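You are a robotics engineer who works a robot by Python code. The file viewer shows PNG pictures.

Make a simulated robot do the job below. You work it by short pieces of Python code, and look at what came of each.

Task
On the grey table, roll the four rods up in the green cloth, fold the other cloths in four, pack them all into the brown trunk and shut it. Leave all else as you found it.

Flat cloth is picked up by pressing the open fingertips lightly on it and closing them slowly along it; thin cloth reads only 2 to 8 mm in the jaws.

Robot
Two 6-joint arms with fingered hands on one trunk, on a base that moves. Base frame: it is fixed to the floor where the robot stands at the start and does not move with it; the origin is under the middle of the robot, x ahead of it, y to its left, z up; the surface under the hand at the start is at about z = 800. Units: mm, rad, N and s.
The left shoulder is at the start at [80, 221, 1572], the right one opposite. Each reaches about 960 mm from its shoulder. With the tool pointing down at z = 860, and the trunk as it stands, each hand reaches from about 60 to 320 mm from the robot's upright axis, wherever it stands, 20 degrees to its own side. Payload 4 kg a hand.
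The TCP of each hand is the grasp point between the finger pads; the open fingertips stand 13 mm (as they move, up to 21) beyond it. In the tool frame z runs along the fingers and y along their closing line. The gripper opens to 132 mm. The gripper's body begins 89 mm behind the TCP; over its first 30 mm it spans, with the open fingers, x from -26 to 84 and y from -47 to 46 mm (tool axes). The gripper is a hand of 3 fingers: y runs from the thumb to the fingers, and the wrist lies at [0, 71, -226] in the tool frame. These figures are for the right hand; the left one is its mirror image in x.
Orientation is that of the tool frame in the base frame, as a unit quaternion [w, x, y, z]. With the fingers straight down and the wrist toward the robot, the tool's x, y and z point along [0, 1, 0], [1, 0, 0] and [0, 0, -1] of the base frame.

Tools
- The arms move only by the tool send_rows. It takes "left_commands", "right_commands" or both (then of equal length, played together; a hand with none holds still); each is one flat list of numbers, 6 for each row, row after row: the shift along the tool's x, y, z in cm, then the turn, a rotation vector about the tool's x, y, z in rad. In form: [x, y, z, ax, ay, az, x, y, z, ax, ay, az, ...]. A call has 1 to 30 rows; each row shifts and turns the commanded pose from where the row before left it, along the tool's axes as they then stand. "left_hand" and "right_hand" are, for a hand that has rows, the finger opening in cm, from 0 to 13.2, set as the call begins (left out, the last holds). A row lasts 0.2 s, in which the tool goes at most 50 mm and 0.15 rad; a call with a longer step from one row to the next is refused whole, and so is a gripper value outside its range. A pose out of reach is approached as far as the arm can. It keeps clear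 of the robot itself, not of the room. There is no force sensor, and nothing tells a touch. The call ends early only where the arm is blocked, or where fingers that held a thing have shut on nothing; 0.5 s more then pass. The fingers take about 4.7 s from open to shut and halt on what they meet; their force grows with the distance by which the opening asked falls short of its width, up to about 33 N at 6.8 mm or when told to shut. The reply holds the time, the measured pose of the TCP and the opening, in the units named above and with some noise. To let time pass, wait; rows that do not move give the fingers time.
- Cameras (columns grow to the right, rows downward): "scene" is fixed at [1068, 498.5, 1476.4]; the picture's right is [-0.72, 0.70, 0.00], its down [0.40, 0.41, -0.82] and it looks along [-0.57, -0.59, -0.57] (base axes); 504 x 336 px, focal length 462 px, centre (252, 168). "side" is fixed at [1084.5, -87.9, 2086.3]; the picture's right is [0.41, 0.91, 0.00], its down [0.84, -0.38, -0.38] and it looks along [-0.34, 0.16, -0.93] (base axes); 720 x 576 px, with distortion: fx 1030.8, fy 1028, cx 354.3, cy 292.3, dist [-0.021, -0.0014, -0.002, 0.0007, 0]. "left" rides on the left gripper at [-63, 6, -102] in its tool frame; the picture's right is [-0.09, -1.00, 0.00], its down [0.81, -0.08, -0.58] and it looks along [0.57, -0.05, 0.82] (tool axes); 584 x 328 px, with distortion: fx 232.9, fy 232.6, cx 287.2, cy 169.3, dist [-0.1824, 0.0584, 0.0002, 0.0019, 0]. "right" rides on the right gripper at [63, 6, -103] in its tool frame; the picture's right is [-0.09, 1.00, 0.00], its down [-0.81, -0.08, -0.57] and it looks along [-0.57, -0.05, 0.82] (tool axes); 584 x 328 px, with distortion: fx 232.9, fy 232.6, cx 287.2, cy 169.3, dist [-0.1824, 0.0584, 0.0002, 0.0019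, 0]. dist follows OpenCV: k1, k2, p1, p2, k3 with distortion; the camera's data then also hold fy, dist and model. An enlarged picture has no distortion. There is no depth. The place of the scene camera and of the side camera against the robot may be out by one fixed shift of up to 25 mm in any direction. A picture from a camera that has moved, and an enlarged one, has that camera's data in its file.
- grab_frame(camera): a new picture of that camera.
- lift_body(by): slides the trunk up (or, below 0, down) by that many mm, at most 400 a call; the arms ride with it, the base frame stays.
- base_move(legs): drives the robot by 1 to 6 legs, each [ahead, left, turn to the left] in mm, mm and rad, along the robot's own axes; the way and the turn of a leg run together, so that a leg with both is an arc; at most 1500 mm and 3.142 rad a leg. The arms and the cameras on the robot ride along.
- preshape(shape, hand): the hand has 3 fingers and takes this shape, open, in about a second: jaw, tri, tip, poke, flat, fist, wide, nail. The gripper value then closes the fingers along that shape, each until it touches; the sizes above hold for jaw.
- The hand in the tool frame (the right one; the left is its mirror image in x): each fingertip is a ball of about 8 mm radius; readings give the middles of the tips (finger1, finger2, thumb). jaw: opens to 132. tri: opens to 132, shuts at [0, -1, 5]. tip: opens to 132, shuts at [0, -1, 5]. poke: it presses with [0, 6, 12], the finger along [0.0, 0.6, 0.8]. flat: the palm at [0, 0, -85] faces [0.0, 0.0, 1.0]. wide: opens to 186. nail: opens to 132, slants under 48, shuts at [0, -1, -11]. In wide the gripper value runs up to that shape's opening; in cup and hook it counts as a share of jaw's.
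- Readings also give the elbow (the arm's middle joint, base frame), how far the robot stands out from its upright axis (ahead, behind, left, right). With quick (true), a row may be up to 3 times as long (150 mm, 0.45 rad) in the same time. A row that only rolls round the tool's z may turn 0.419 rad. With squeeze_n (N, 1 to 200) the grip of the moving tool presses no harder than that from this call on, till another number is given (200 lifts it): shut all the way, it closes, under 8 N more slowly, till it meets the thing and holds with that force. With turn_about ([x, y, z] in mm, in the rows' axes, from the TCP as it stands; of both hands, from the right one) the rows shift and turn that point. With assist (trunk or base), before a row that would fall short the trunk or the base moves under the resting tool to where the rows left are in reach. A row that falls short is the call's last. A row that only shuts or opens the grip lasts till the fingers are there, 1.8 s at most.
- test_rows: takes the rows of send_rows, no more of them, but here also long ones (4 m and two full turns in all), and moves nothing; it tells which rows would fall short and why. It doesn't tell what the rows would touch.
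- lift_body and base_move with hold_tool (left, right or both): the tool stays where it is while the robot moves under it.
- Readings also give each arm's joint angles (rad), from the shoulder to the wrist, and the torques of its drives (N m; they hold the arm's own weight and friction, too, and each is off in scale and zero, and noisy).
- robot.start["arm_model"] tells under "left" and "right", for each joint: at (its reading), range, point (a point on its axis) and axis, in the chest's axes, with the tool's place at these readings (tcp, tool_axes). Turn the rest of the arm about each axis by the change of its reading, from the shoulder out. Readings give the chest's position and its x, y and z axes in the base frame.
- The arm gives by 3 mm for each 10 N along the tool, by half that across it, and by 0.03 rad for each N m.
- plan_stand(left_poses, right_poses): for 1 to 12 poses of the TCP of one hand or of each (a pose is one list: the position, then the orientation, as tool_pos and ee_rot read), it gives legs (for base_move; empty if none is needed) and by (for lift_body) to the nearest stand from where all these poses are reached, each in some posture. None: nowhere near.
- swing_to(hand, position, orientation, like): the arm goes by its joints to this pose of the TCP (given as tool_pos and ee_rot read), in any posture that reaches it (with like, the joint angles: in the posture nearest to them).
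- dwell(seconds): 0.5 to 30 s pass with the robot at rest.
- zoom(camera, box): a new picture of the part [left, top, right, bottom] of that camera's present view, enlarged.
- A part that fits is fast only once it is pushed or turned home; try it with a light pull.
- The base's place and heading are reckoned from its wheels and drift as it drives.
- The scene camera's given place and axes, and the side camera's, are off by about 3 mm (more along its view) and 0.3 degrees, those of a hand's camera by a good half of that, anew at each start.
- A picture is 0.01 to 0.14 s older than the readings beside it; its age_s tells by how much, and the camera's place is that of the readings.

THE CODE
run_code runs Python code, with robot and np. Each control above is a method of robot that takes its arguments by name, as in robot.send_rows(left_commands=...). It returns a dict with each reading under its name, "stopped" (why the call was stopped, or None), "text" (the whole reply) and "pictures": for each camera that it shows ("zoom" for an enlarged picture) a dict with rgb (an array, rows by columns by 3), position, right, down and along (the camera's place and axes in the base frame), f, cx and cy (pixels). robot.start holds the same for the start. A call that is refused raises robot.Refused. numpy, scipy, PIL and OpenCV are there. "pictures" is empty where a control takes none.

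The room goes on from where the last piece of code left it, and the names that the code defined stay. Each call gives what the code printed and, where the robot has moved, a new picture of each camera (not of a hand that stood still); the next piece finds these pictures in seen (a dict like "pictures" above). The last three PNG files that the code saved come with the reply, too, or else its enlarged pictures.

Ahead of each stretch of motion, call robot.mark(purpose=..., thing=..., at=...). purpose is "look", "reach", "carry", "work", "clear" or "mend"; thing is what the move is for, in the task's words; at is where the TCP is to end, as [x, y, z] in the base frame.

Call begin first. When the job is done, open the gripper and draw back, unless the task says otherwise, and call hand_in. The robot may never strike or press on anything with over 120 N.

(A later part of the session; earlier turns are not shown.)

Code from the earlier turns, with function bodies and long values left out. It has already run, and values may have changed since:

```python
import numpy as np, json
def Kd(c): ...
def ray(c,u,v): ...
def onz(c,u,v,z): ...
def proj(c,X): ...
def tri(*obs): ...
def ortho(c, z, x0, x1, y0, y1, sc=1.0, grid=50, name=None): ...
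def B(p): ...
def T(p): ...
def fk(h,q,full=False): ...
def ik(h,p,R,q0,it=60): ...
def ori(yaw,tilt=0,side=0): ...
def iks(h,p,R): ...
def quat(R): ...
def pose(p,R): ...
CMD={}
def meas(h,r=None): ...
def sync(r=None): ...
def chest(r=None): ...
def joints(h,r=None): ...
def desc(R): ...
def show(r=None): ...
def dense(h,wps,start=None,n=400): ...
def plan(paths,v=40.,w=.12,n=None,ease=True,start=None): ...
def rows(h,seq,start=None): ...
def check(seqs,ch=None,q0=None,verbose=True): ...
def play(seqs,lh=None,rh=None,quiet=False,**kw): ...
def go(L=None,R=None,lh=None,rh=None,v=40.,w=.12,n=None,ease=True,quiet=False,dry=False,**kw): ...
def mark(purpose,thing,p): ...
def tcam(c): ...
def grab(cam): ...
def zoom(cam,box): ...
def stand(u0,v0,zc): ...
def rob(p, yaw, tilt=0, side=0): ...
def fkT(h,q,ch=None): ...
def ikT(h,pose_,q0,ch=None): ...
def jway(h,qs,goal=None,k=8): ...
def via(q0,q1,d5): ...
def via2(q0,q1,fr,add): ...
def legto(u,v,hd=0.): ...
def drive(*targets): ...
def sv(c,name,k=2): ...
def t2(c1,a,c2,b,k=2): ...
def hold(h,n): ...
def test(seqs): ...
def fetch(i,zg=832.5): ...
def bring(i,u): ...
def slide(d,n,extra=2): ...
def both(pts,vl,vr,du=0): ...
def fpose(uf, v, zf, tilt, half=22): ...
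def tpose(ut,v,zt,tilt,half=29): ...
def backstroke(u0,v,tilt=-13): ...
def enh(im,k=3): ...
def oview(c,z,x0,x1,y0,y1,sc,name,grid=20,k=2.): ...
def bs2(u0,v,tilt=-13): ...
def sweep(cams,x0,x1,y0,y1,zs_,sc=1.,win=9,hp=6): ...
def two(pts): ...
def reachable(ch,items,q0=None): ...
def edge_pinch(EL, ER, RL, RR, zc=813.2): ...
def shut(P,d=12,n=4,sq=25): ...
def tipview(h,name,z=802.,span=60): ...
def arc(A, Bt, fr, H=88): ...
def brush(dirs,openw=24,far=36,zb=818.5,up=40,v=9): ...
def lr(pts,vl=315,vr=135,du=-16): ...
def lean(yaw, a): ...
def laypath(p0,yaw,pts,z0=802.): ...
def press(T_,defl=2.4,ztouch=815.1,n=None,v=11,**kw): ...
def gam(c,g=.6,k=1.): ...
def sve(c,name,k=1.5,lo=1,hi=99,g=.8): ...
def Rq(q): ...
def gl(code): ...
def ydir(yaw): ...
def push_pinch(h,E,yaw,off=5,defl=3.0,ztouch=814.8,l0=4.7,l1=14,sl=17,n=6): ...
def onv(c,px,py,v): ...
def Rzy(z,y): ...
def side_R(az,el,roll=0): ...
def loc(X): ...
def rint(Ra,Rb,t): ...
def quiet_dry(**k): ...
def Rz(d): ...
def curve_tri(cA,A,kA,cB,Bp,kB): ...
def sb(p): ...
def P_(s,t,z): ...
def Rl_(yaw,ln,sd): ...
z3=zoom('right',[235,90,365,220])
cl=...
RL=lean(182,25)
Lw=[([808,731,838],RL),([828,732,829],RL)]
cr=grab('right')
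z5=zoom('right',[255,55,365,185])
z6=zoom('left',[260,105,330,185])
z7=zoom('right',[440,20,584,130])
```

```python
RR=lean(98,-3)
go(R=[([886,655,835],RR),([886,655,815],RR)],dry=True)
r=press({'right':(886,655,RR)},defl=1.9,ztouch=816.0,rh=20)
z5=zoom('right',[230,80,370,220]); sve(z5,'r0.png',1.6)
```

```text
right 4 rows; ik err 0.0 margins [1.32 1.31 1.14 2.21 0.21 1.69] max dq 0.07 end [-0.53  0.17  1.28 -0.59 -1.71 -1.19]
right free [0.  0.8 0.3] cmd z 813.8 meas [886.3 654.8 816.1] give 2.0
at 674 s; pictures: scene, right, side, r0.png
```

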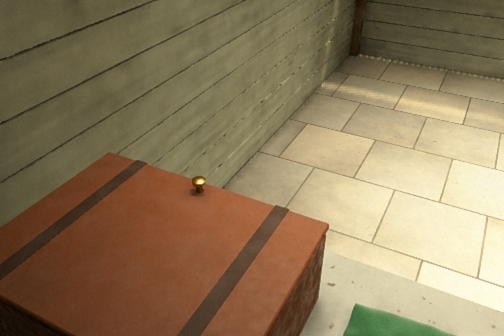

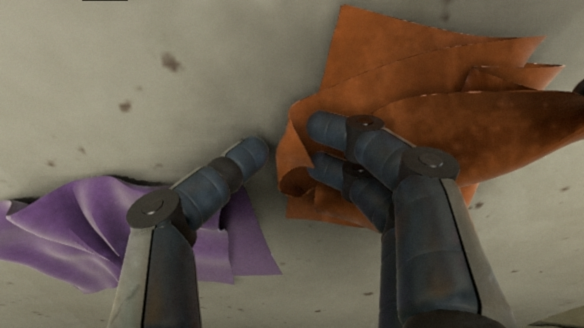

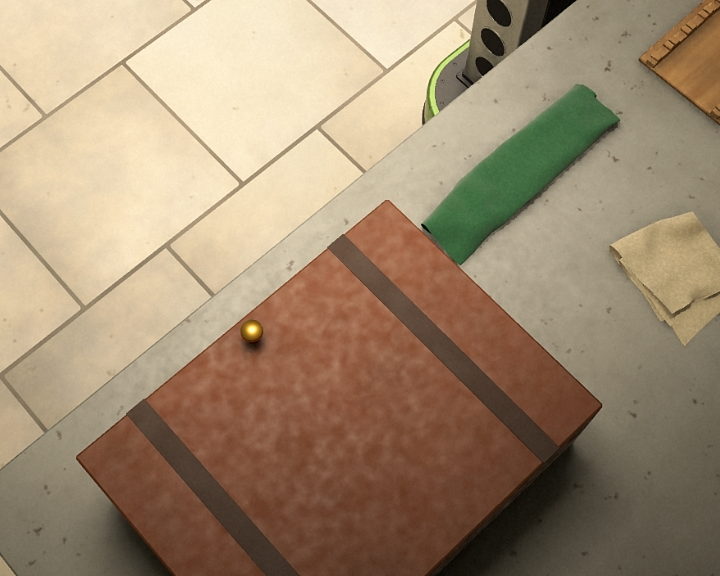

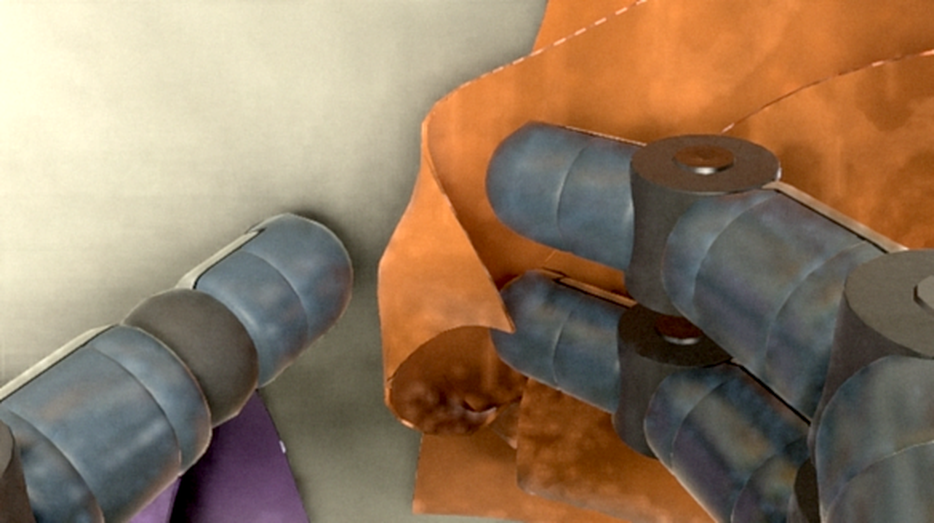

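```python
d=ydir(98)
r=play(slide({'right':np.array([-d[0]*6,-d[1]*6,0])},4,2),rh=0,squeeze_n=30,quiet=True)
mark('work','orange cloth',[885,640,875])
r=go(R=[([885,638,870],lean(112,0))],v=15)
z5=zoom('right',[200,50,420,240]); sve(z5,'r.png',1.6)
z6=zoom('left',[240,100,420,260]); sve(z6,'l.png',1.6)
```

```text
t 677.8 stopped None
  left [835.9 748.  872.2] yaw -178 tilt 20 side 1 err [-0.1  0.   0.2] open 0.0 tips [[-11.8, 2.8, 5.2], [12.0, 3.3, 5.7], [0.2, -3.5, 3.9]] q [-0.8  -0.3   1.82 -0.94 -0.92 -1.95]
  right [885.  638.4 870.7] yaw 112 tilt -0 side 0 err [-0.   0.4  0.7] open 0.0 tips [[11.9, 8.1, 6.3], [-11.8, 9.1, 6.2], [-0.1, -6.5, 5.2]] q [-0.54  0.08  1.56 -0.7  -1.72 -1.49]
at 678 s; pictures: scene, right, side, r.png, l.png
```

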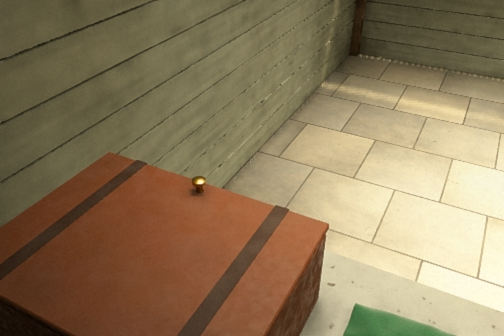

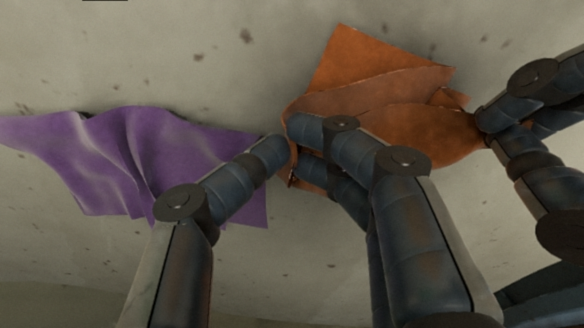

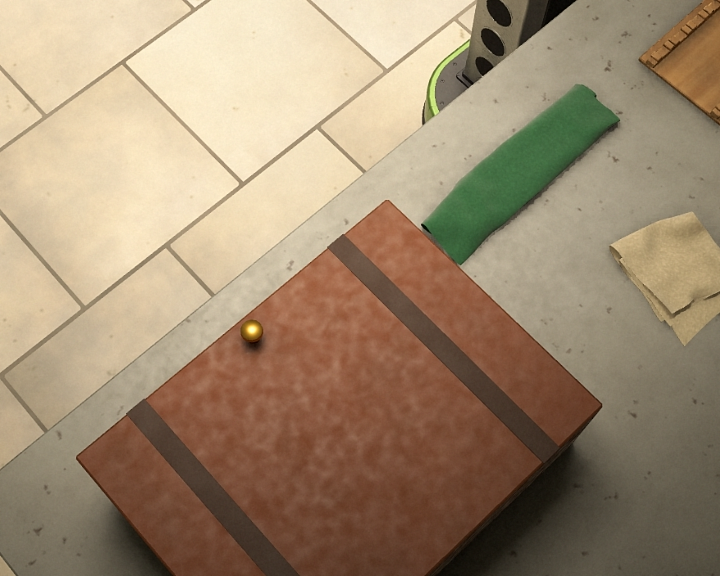

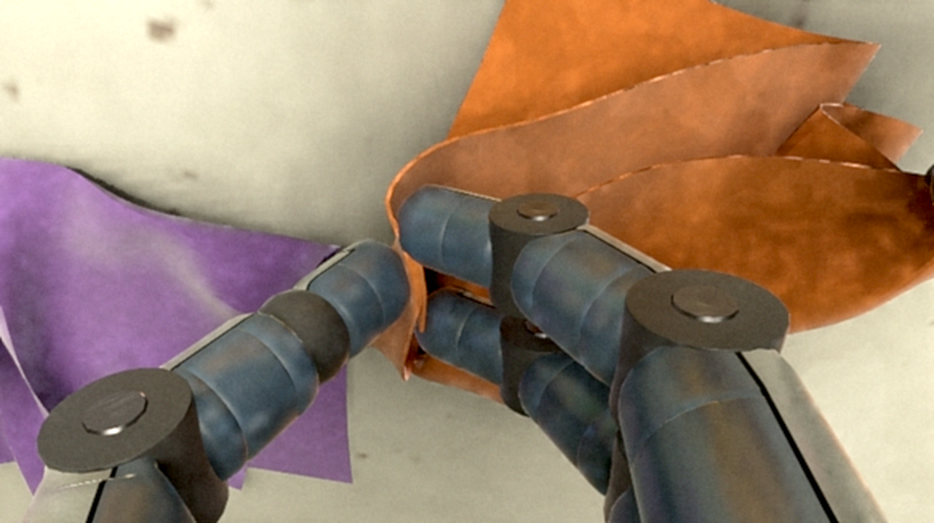

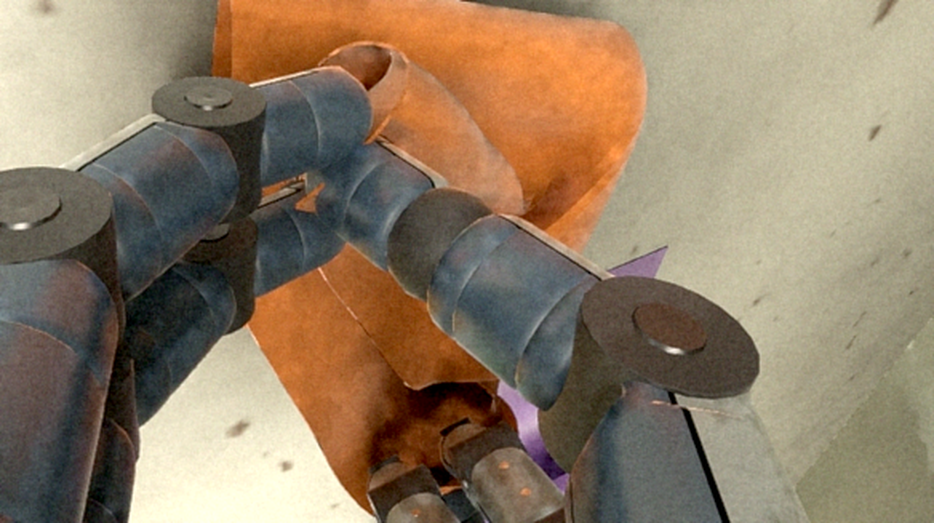

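```python
Lw=[([855,785,950],ori(184,16,-3)),([880,850,1040],ori(186,14,-5)),([905,895,1105],ori(188,14,-6))]
Rw=[([880,645,950],ori(125,6,0)),([870,680,1040],ori(138,12,3)),([865,705,1105],ori(145,16,5))]
seqs=plan({'left':Lw,'right':Rw},v=22,w=0.1); check(seqs)
if test(seqs):
    mark('work','orange cloth',[885,800,1105])
    r=play(seqs)
    cl=grab('left'); sve(cl,'l.png',2)
    cr=grab('right'); sve(cr,'r.png',2)
```

```text
left 15 rows; ik err 0.0 margins [1.1  0.84 0.17 1.97 0.63 0.12] max dq 0.10 end [-0.09 -0.09  2.39 -0.09 -1.37 -2.89]
right 15 rows; ik err 0.0 margins [1.11 1.15 0.33 2.04 0.26 0.93] max dq 0.08 end [-0.76  0.05  2.24 -0.82 -1.75 -2.07]
every row is in reach
t 682.2 stopped None
  left [ 904.4  894.1 1105. ] yaw -171 tilt 14 side -6 err [-0.6 -0.9  0. ] open 0.0 tips [[-11.8, 2.8, 5.2], [12.0, 3.3, 5.7], [0.2, -3.5, 3.9]] q [-0.1  -0.1   2.41 -0.1  -1.38 -2.88]
  right [ 864.5  705.3 1105.9] yaw 144 tilt 16 side 5 err [-0.5  0.3  0.9] open 0.0 tips [[11.9, 8.1, 6.3], [-11.8, 9.1, 6.2], [0.0, -3.6, 3.3]] q [-0.78  0.05  2.25 -0.83 -1.76 -2.07]
at 684 s; pictures: scene, right, left, side, l.png, r.png
```

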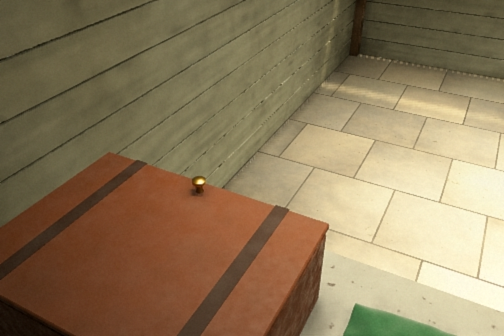

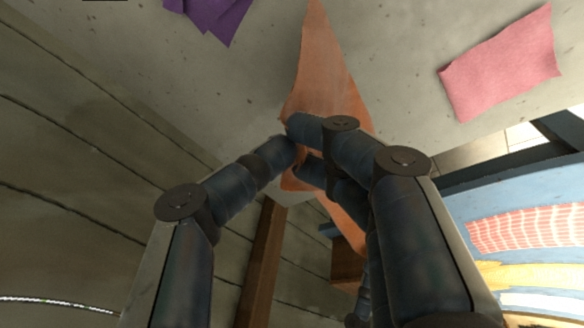

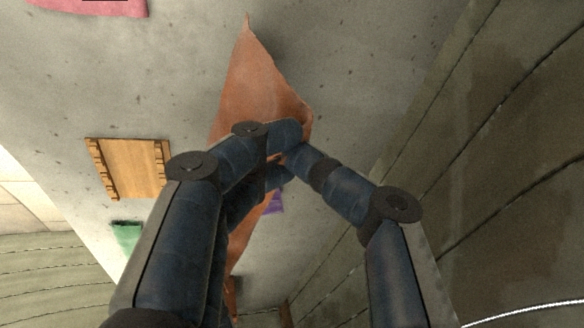

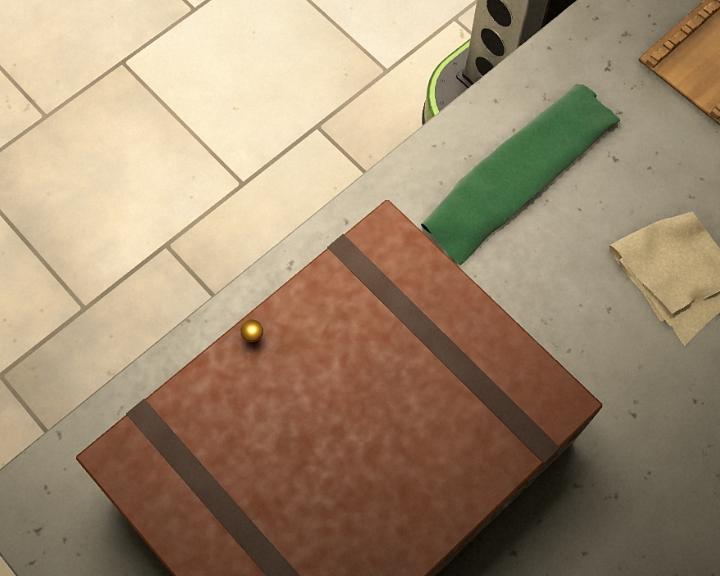

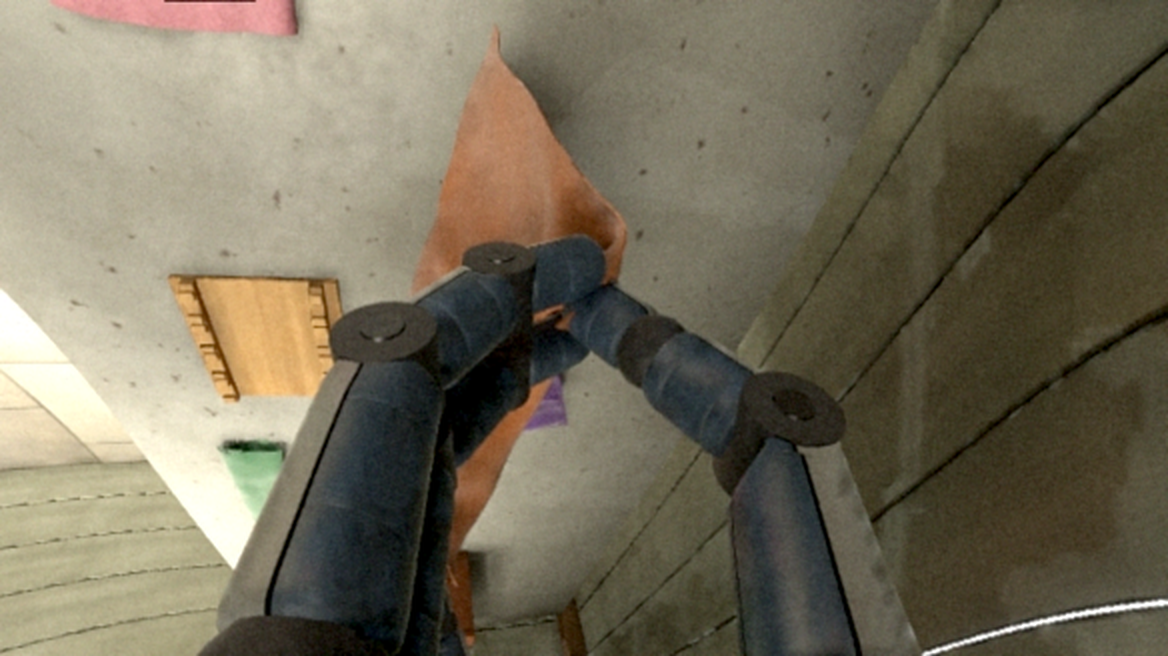

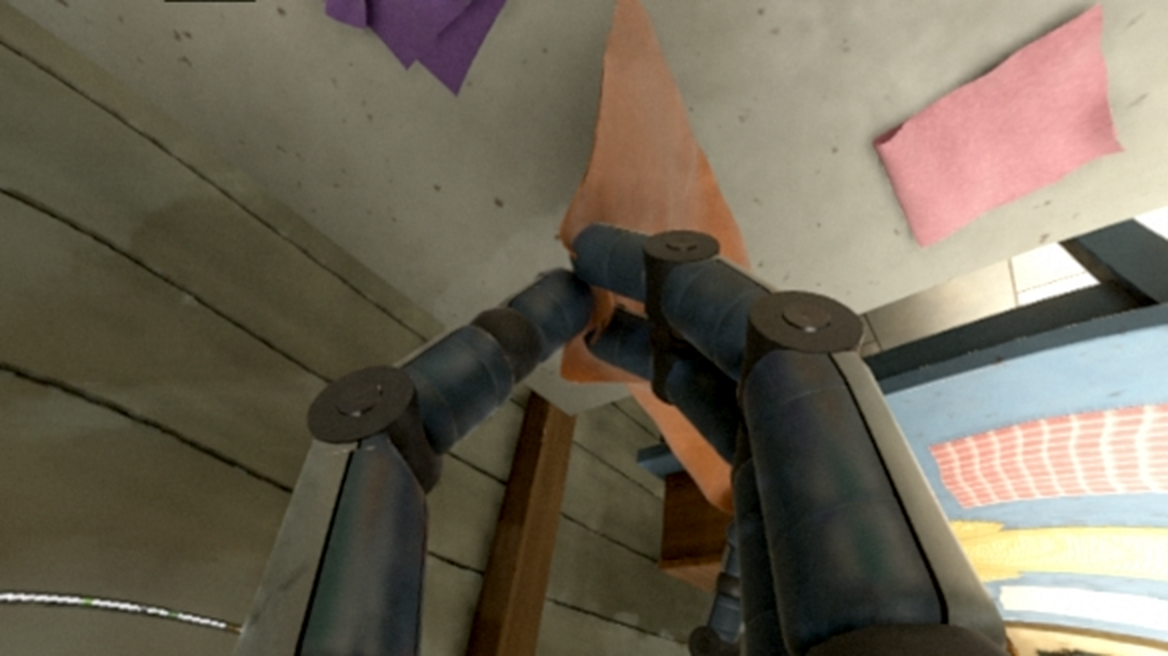

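```python
for z in (820,835,850,865): print(z,onz(cl,496/2,28/2,z).round(0),onz(cr,628/2,0,z).round(0))
z5=zoom('right',[260,100,390,280]); sve(z5,'r.png',1.6)
z6=zoom('left',[200,100,330,328]); sve(z6,'l.png',1.6)
ang=40
a=np.array([np.cos(np.radians(ang)),np.sin(np.radians(ang))]); D=np.array([a[1],-a[0]])
A0=np.array([815,800.])
def Q_(s,t,z): q=A0+s*D+t*a; return [q[0],q[1],z]
prof=[(-45,1085),(-45,1062),(-20,1040),(35,1012),(100,968),(165,918)]
Lw=[(Q_(s,238,z),ori(189,12,-6)) for s,z in prof]
Rw=[(Q_(s,28,z),ori(148,14,8)) for s,z in prof]
print(Lw[0][0],Rw[0][0],Lw[-1][0],Rw[-1][0])
seqs=plan({'left':Lw,'right':Rw},v=22,w=0.1); check(seqs); test(seqs)
```

```text
820 [902. 922. 820.] [858. 686. 820.]
835 [901. 924. 835.] [855. 685. 835.]
850 [899. 925. 850.] [853. 683. 850.]
865 [898. 927. 865.] [850. 682. 865.]
[np.float64(968.3931350264224), np.float64(987.4554510457504), 1085] [np.float64(807.5238019714371), np.float64(852.4700530115771), 1085] [np.float64(1103.3785330605958), np.float64(826.5861179907649), 918] [np.float64(942.5092000056104), np.float64(691.6007199565918), 918]
left 22 rows; ik err 20.5 margins [1.68 1.07 0.19 2.61 0.63 0.  ] max dq 0.09 end [-0.19  0.32  1.32 -0.26 -0.77 -2.64]
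right 22 rows; ik err 0.0 margins [0.78 1.17 0.34 1.95 0.14 0.95] max dq 0.07 end [-0.56  0.02  1.71 -0.68 -1.19 -1.85]
left hand would fall short: row 5, 6 (row 5: joint 6 at its end (1 is at the shoulder); short by 18.0 mm and 0.017 rad; another posture of the arm reaches the last pose; with assist the robot looks for a place from which the rows are in reach)
at 690 s; pictures: scene, side, r.png, l.png
```

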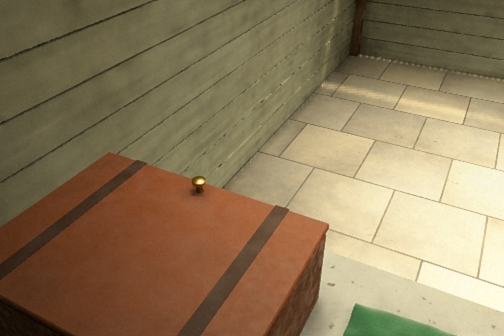

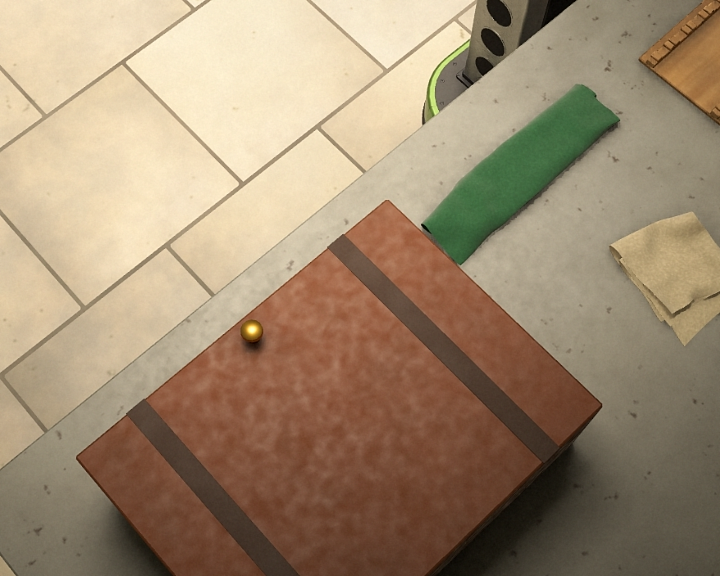

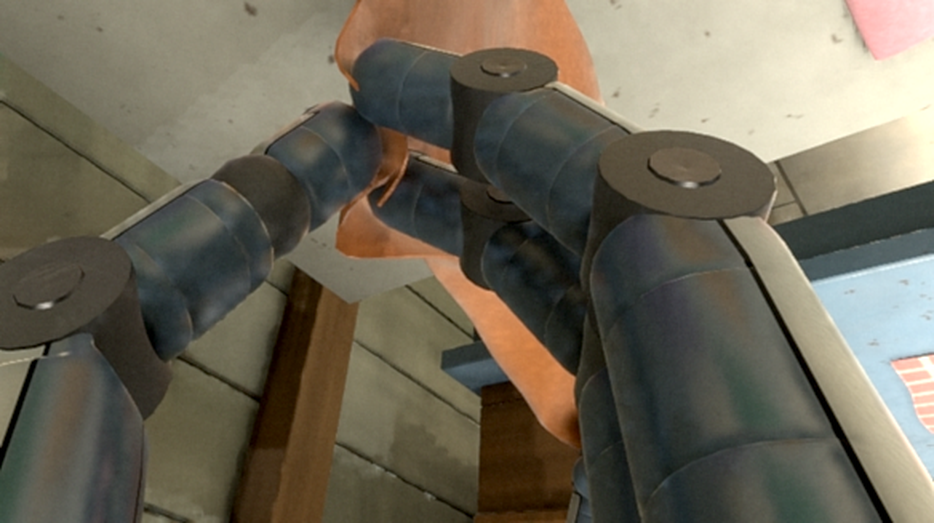

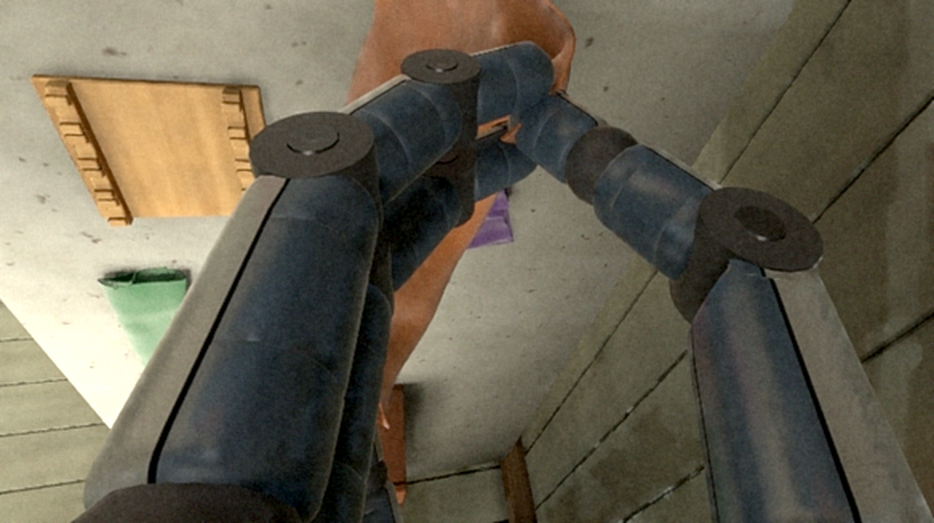

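```python
prof=[(-35,1088,197),(-50,1044,198),(-30,1024,197),(25,997,194),(90,957,190),(158,912,186)]
Lw=[(Q_(s,230,z),ori(y,12,-5)) for s,z,y in prof]
Rw=[(Q_(s,27,z),ori(148,14,8)) for s,z,y in prof]
seqs=plan({'left':Lw,'right':Rw},v=22,w=0.1); check(seqs)
if test(seqs):
    mark('work','orange cloth, first fold',Q_(158,128,912))
    r=play(seqs)
    cl=grab('left'); sve(cl,'l.png',2)
    cr=grab('right'); sve(cr,'r.png',2)
```

```text
left 23 rows; ik err 0.0 margins [1.67 1.08 0.19 2.63 0.63 0.08] max dq 0.08 end [-0.2   0.28  1.35 -0.24 -0.76 -2.7 ]
right 23 rows; ik err 0.0 margins [0.77 1.16 0.34 1.97 0.16 0.95] max dq 0.06 end [-0.58  0.01  1.7  -0.7  -1.19 -1.82]
every row is in reach
t 699.4 stopped None
  left [1092.5  825.5  912.7] yaw -173 tilt 12 side -5 err [-0.3 -1.3  0.7] open 0.0 tips [[-11.8, 2.8, 5.2], [12.0, 3.3, 5.7], [-0.2, -3.5, 3.1]] q [-0.2   0.27  1.38 -0.24 -0.77 -2.7 ]
  right [937.4 696.5 913.1] yaw 147 tilt 14 side 8 err [0.2 0.2 1.1] open 0.0 tips [[11.9, 8.1, 6.3], [-11.8, 9.1, 6.2], [0.0, -3.6, 3.3]] q [-0.59  0.    1.72 -0.7  -1.19 -1.82]
at 702 s; pictures: scene, right, left, side, l.png, r.png
```

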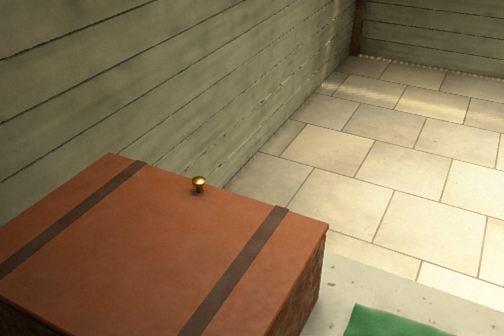

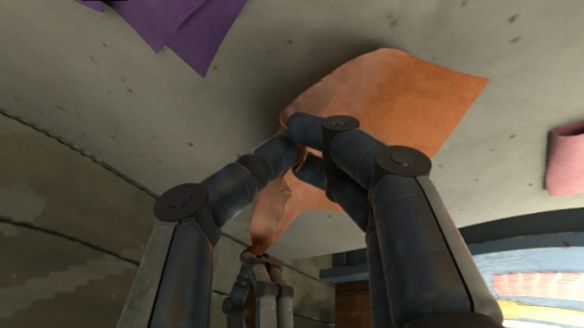

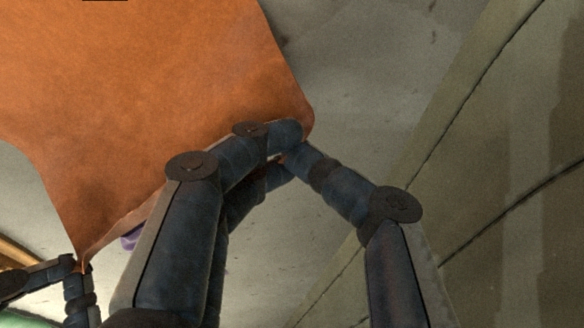

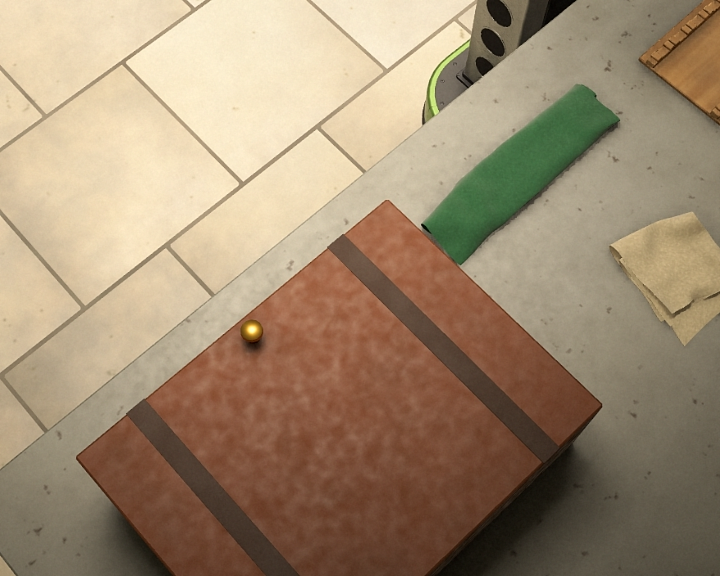

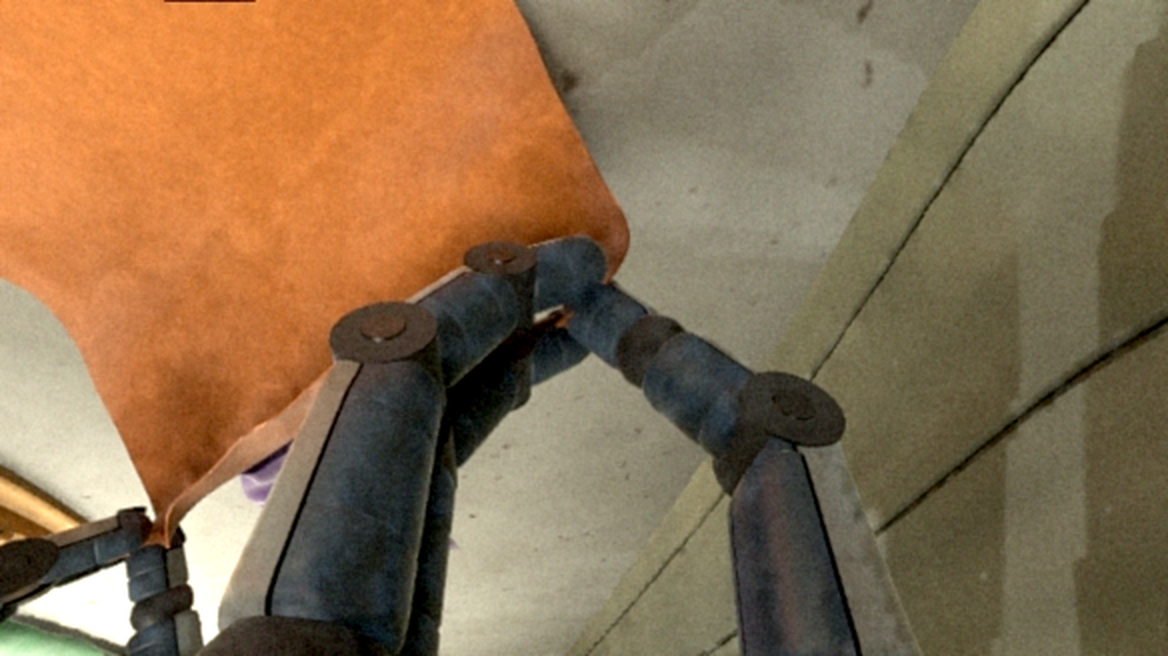

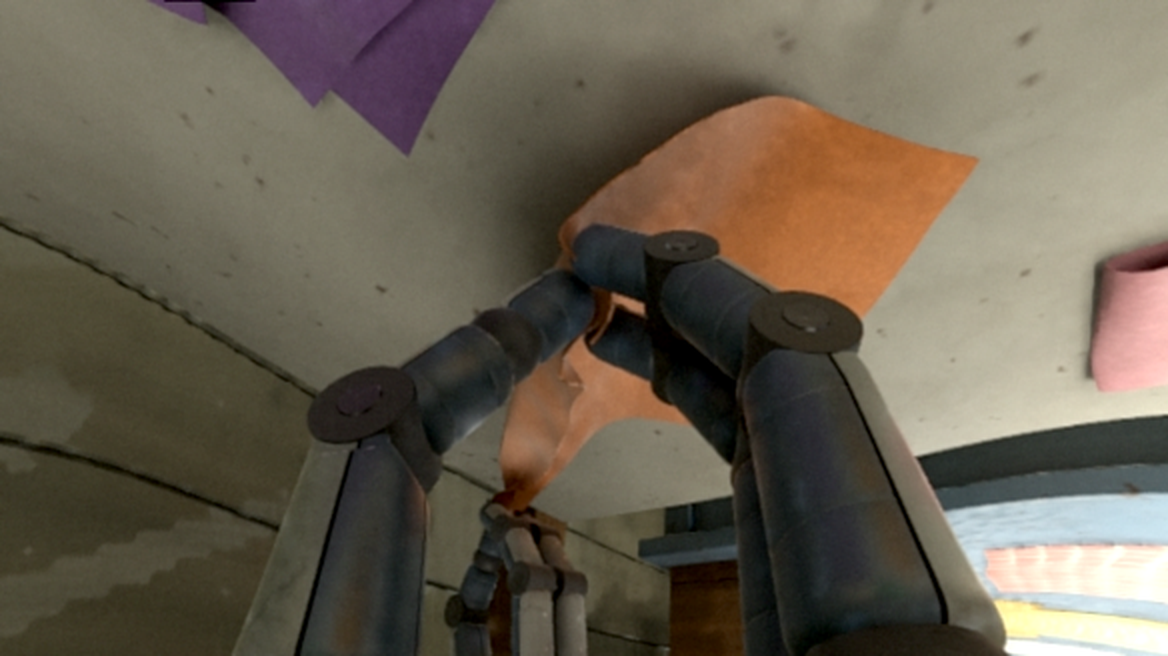

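```python
def st(X): q=np.array(X[:2])-A0; return float((q@D).round(1)),float((q@a).round(1))
for n_,q in [('A',(979,158)),('hem',(920,240)),('hem',(865,317)),('side',(880,130)),('side',(800,100)),('far side',(690,426)),('far side',(640,418))]:
    X=onz(cr,q[0]/2,q[1]/2,802); print(n_,X.round(0),st(X))
for n_,q in [('far side',(513,0)),('near side',(0,278))]:
    X=onz(cl,q[0]/2,q[1]/2,803); print(n_,X.round(0),st(X))
print(st(CMD['left'][0]),st(CMD['right'][0]))
```

```text
A [804. 797. 802.] (-4.3, -10.3)
hem [834. 832. 802.] (-11.9, 35.0)
hem [872. 876. 802.] (-21.4, 92.8)
side [839. 761. 802.] (45.1, -7.1)
side [863. 731. 802.] (83.8, -7.4)
far side [1022.  939.  802.] (26.7, 247.4)
far side [1051.  908.  802.] (68.6, 250.0)
far side [1077.  887.  803.] (101.3, 256.7)
near side [857. 747. 803.] (67.5, -1.6)
(158.0, 230.0) (158.0, 27.0)
at 702 s; pictures: none, as the robot has not moved
```

```python
Lw=[(Q_(118,228,903),ori(187,12,-4)),(Q_(72,226,880),ori(188,12,-2)),(Q_(38,225,856),ori(188,12,0))]
Rw=[(Q_(124,23,900),ori(146,12,6)),(Q_(85,19,878),ori(143,11,3)),(Q_(55,17,853),ori(140,10,0))]
seqs=plan({'left':Lw,'right':Rw},v=18,w=0.1); check(seqs)
if test(seqs):
    mark('work','orange cloth, first fold',Q_(10,120,822))
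    r=play(seqs)
    cl=grab('left'); sve(cl,'l.png',2)
    cr=grab('right'); sve(cr,'r.png',2)
```

```text
left 10 rows; ik err 0.0 margins [1.68 1.2  1.07 2.62 1.24 0.2 ] max dq 0.03 end [-0.07  0.05  1.49 -0.24 -0.66 -2.8 ]
right 10 rows; ik err 0.0 margins [0.99 1.16 0.87 2.03 0.54 1.19] max dq 0.05 end [-0.88  0.11  1.43 -0.84 -1.47 -1.47]
every row is in reach
t 708.8 stopped None
  left [1011.8  915.2  856.6] yaw -172 tilt 12 side 0 err [ 0.1 -0.3  0.6] open 0.0 tips [[-11.8, 2.8, 5.2], [12.0, 3.3, 5.7], [-0.2, -3.5, 3.1]] q [-0.07  0.03  1.51 -0.24 -0.66 -2.8 ]
  right [863.4 768.4 853.4] yaw 140 tilt 10 side 0 err [ 0.  -0.4  0.4] open 0.0 tips [[11.9, 8.1, 6.3], [-12.2, 9.1, 5.1], [0.0, -3.6, 3.3]] q [-0.88  0.1   1.44 -0.84 -1.48 -1.47]
at 709 s; pictures: scene, right, left, side, l.png, r.png
```

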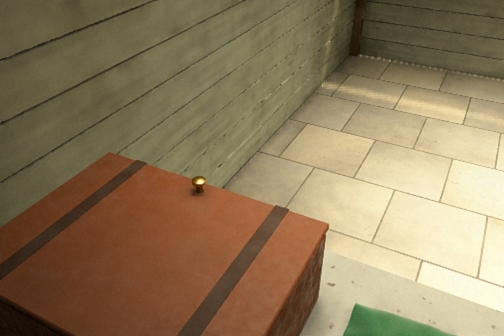

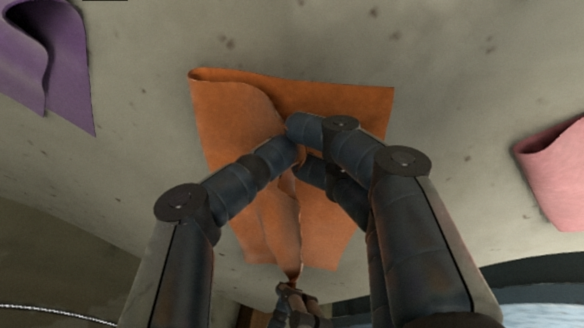

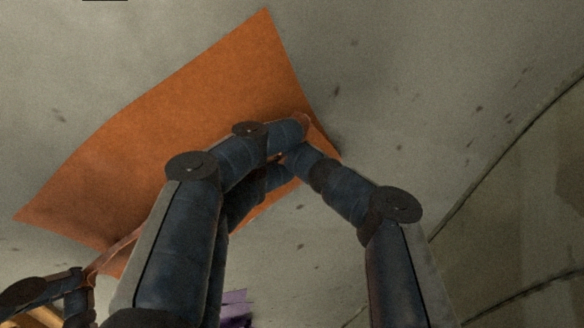

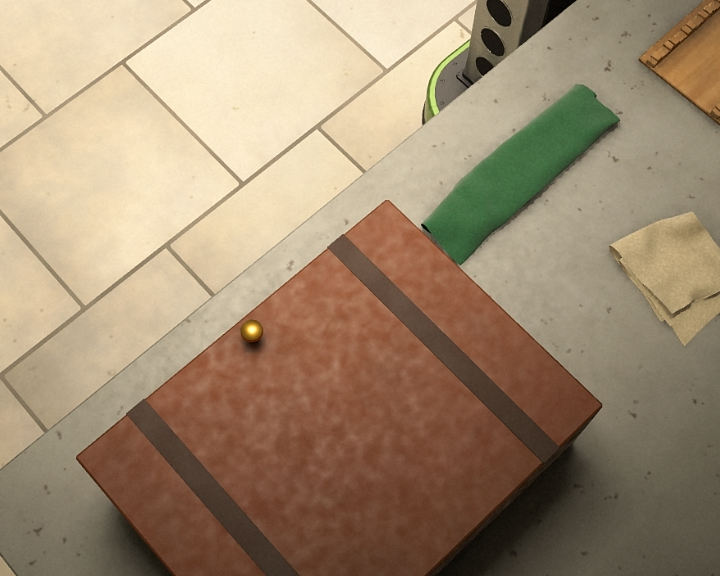

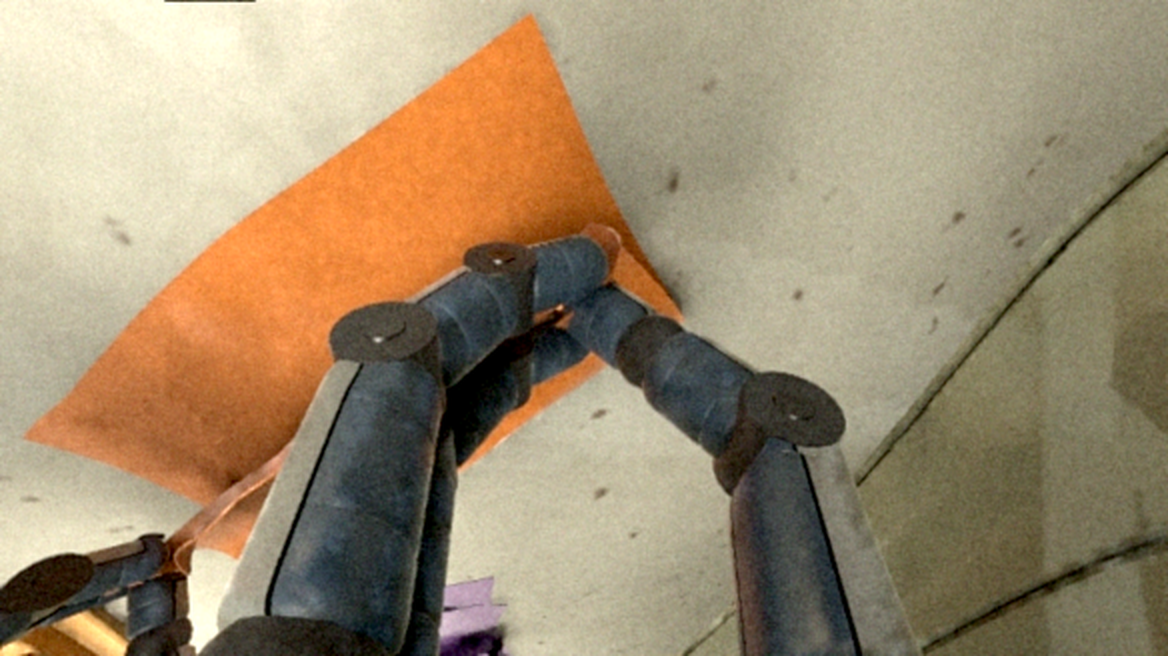

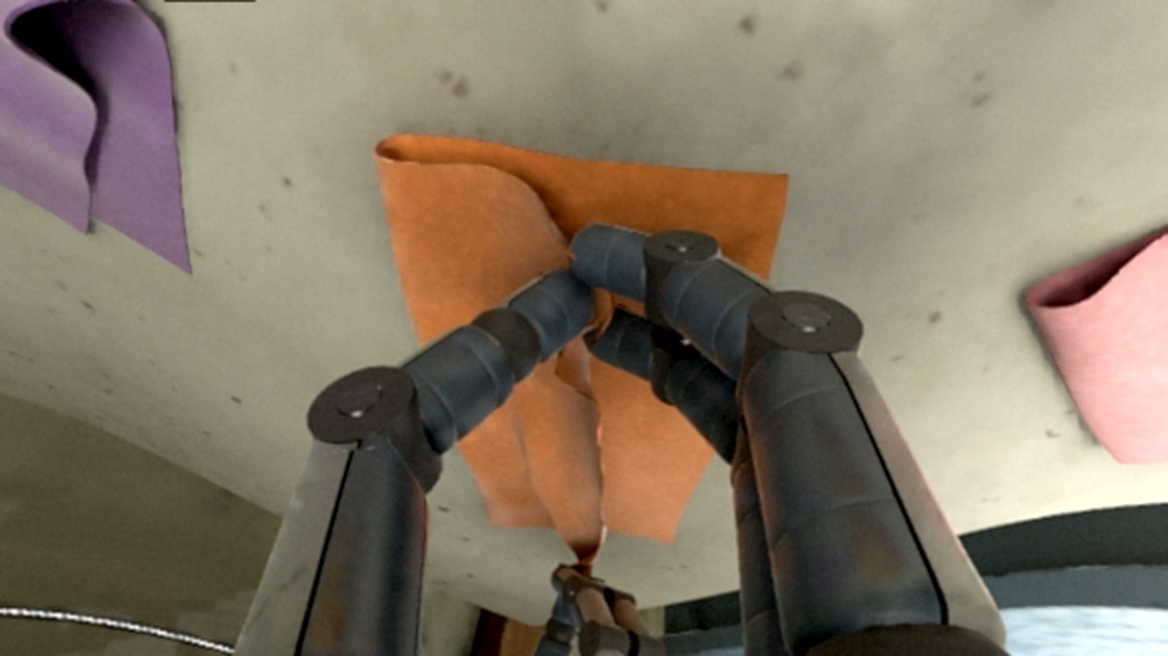

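```python
for n_,q in [("A'",(531,14)),('hem',(370,132)),('hem',(215,240)),('A',(25,437)),('side',(600,170)),('fold',(683,320))]:
    X=onz(cl,q[0]/2,q[1]/2,802); print(n_,X.round(0),st(X))
for n_,q,z in [('A',(789,175),802),('F',(376,152),807),('E',(490,522),806),("A'",(671,541),802),('top side',(490,167),808)]:
    X=onz(cr,q[0]/2,q[1]/2,z); print(n_,X.round(0),st(X))
z5=zoom('right',[235,90,345,290]); sve(z5,'r.png',1.8)
```

```text
A' [994. 981. 802.] (-23.2, 253.4)
hem [952. 940. 802.] (-19.0, 194.7)
hem [900. 898. 802.] (-20.6, 128.4)
A [810. 798. 802.] (-1.8, -5.5)
side [1027.  939.  802.] (29.6, 251.3)
fold [1081.  882.  802.] (108.5, 256.5)
A [805. 798. 802.] (-4.9, -9.5)
F [895. 699. 807.] (129.0, -3.2)
E [1079.  885.  806.] (104.4, 257.1)
A' [994. 982. 802.] (-24.8, 253.8)
top side [871. 731. 808.] (89.3, -1.5)
at 709 s; pictures: r.png
```

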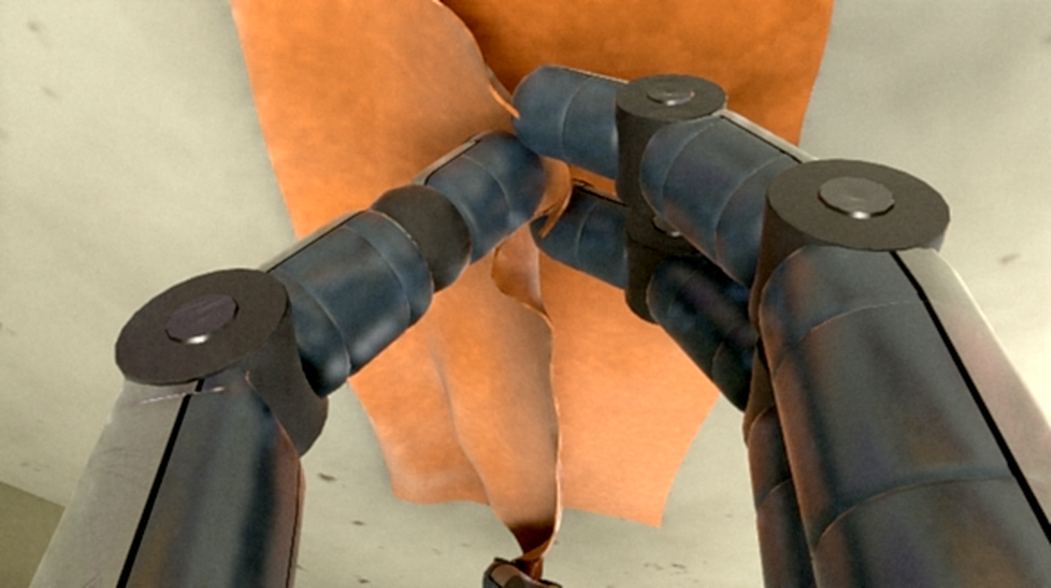

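```python
Lw=[(Q_(8,228,836),ori(190,10,0)),(Q_(-13,230,821),ori(192,8,0))]
Rw=[(Q_(32,16,835),ori(138,10,0)),(Q_(14,15,821),ori(136,8,0))]
r=go(L=Lw,R=Rw,v=12,quiet=True)
z6=zoom('left',[180,40,400,230]); sve(z6,'l0.png',1.5)
mark('clear','orange cloth',Q_(-40,120,880))
r=go(L=[(Q_(-19,227,820),ori(192,2,0))],R=[(Q_(5,15,820),ori(135,2,0))],n=4,ease=False,lh=18,rh=22,quiet=True)
RLp=lean(220,-1.3); RRp=lean(200,-1)
Lw=[(Q_(-38,220,820),ori(192,0,0)),(Q_(-42,222,850),ori(196,0,0)),(Q_(-25,232,880),lean(212,0))]
Rw=[(Q_(-20,13,820),ori(135,0,0)),(Q_(-24,12,850),ori(137,0,0)),(Q_(40,30,900),lean(160,0))]
r=go(L=Lw,R=Rw,v=18)
cl=grab('left'); sve(cl,'l.png',2)
cr=grab('right'); sve(cr,'r.png',2)
```

```text
t 713.0 stopped None
  left [961.2 968.4 820.4] yaw -168 tilt 1 side -0 err [-15.5   0.1 -59.6] open 17.8 tips [[-12.0, 17.3, 5.3], [12.1, 16.8, 5.2], [0.0, -18.7, 3.9]] q [ 0.05  0.02  1.48 -0.14 -0.8  -2.92]
  right [822.6 812.8 820.7] yaw 135 tilt 1 side -0 err [-41.1  24.1 -79.3] open 22.8 tips [[12.8, 19.6, 4.5], [-12.5, 18.6, 5.4], [0.4, -20.5, 3.3]] q [-0.96  0.22  1.22 -0.71 -1.58 -1.35]
at 713 s; pictures: scene, right, left, side, l0.png, l.png, r.png
```

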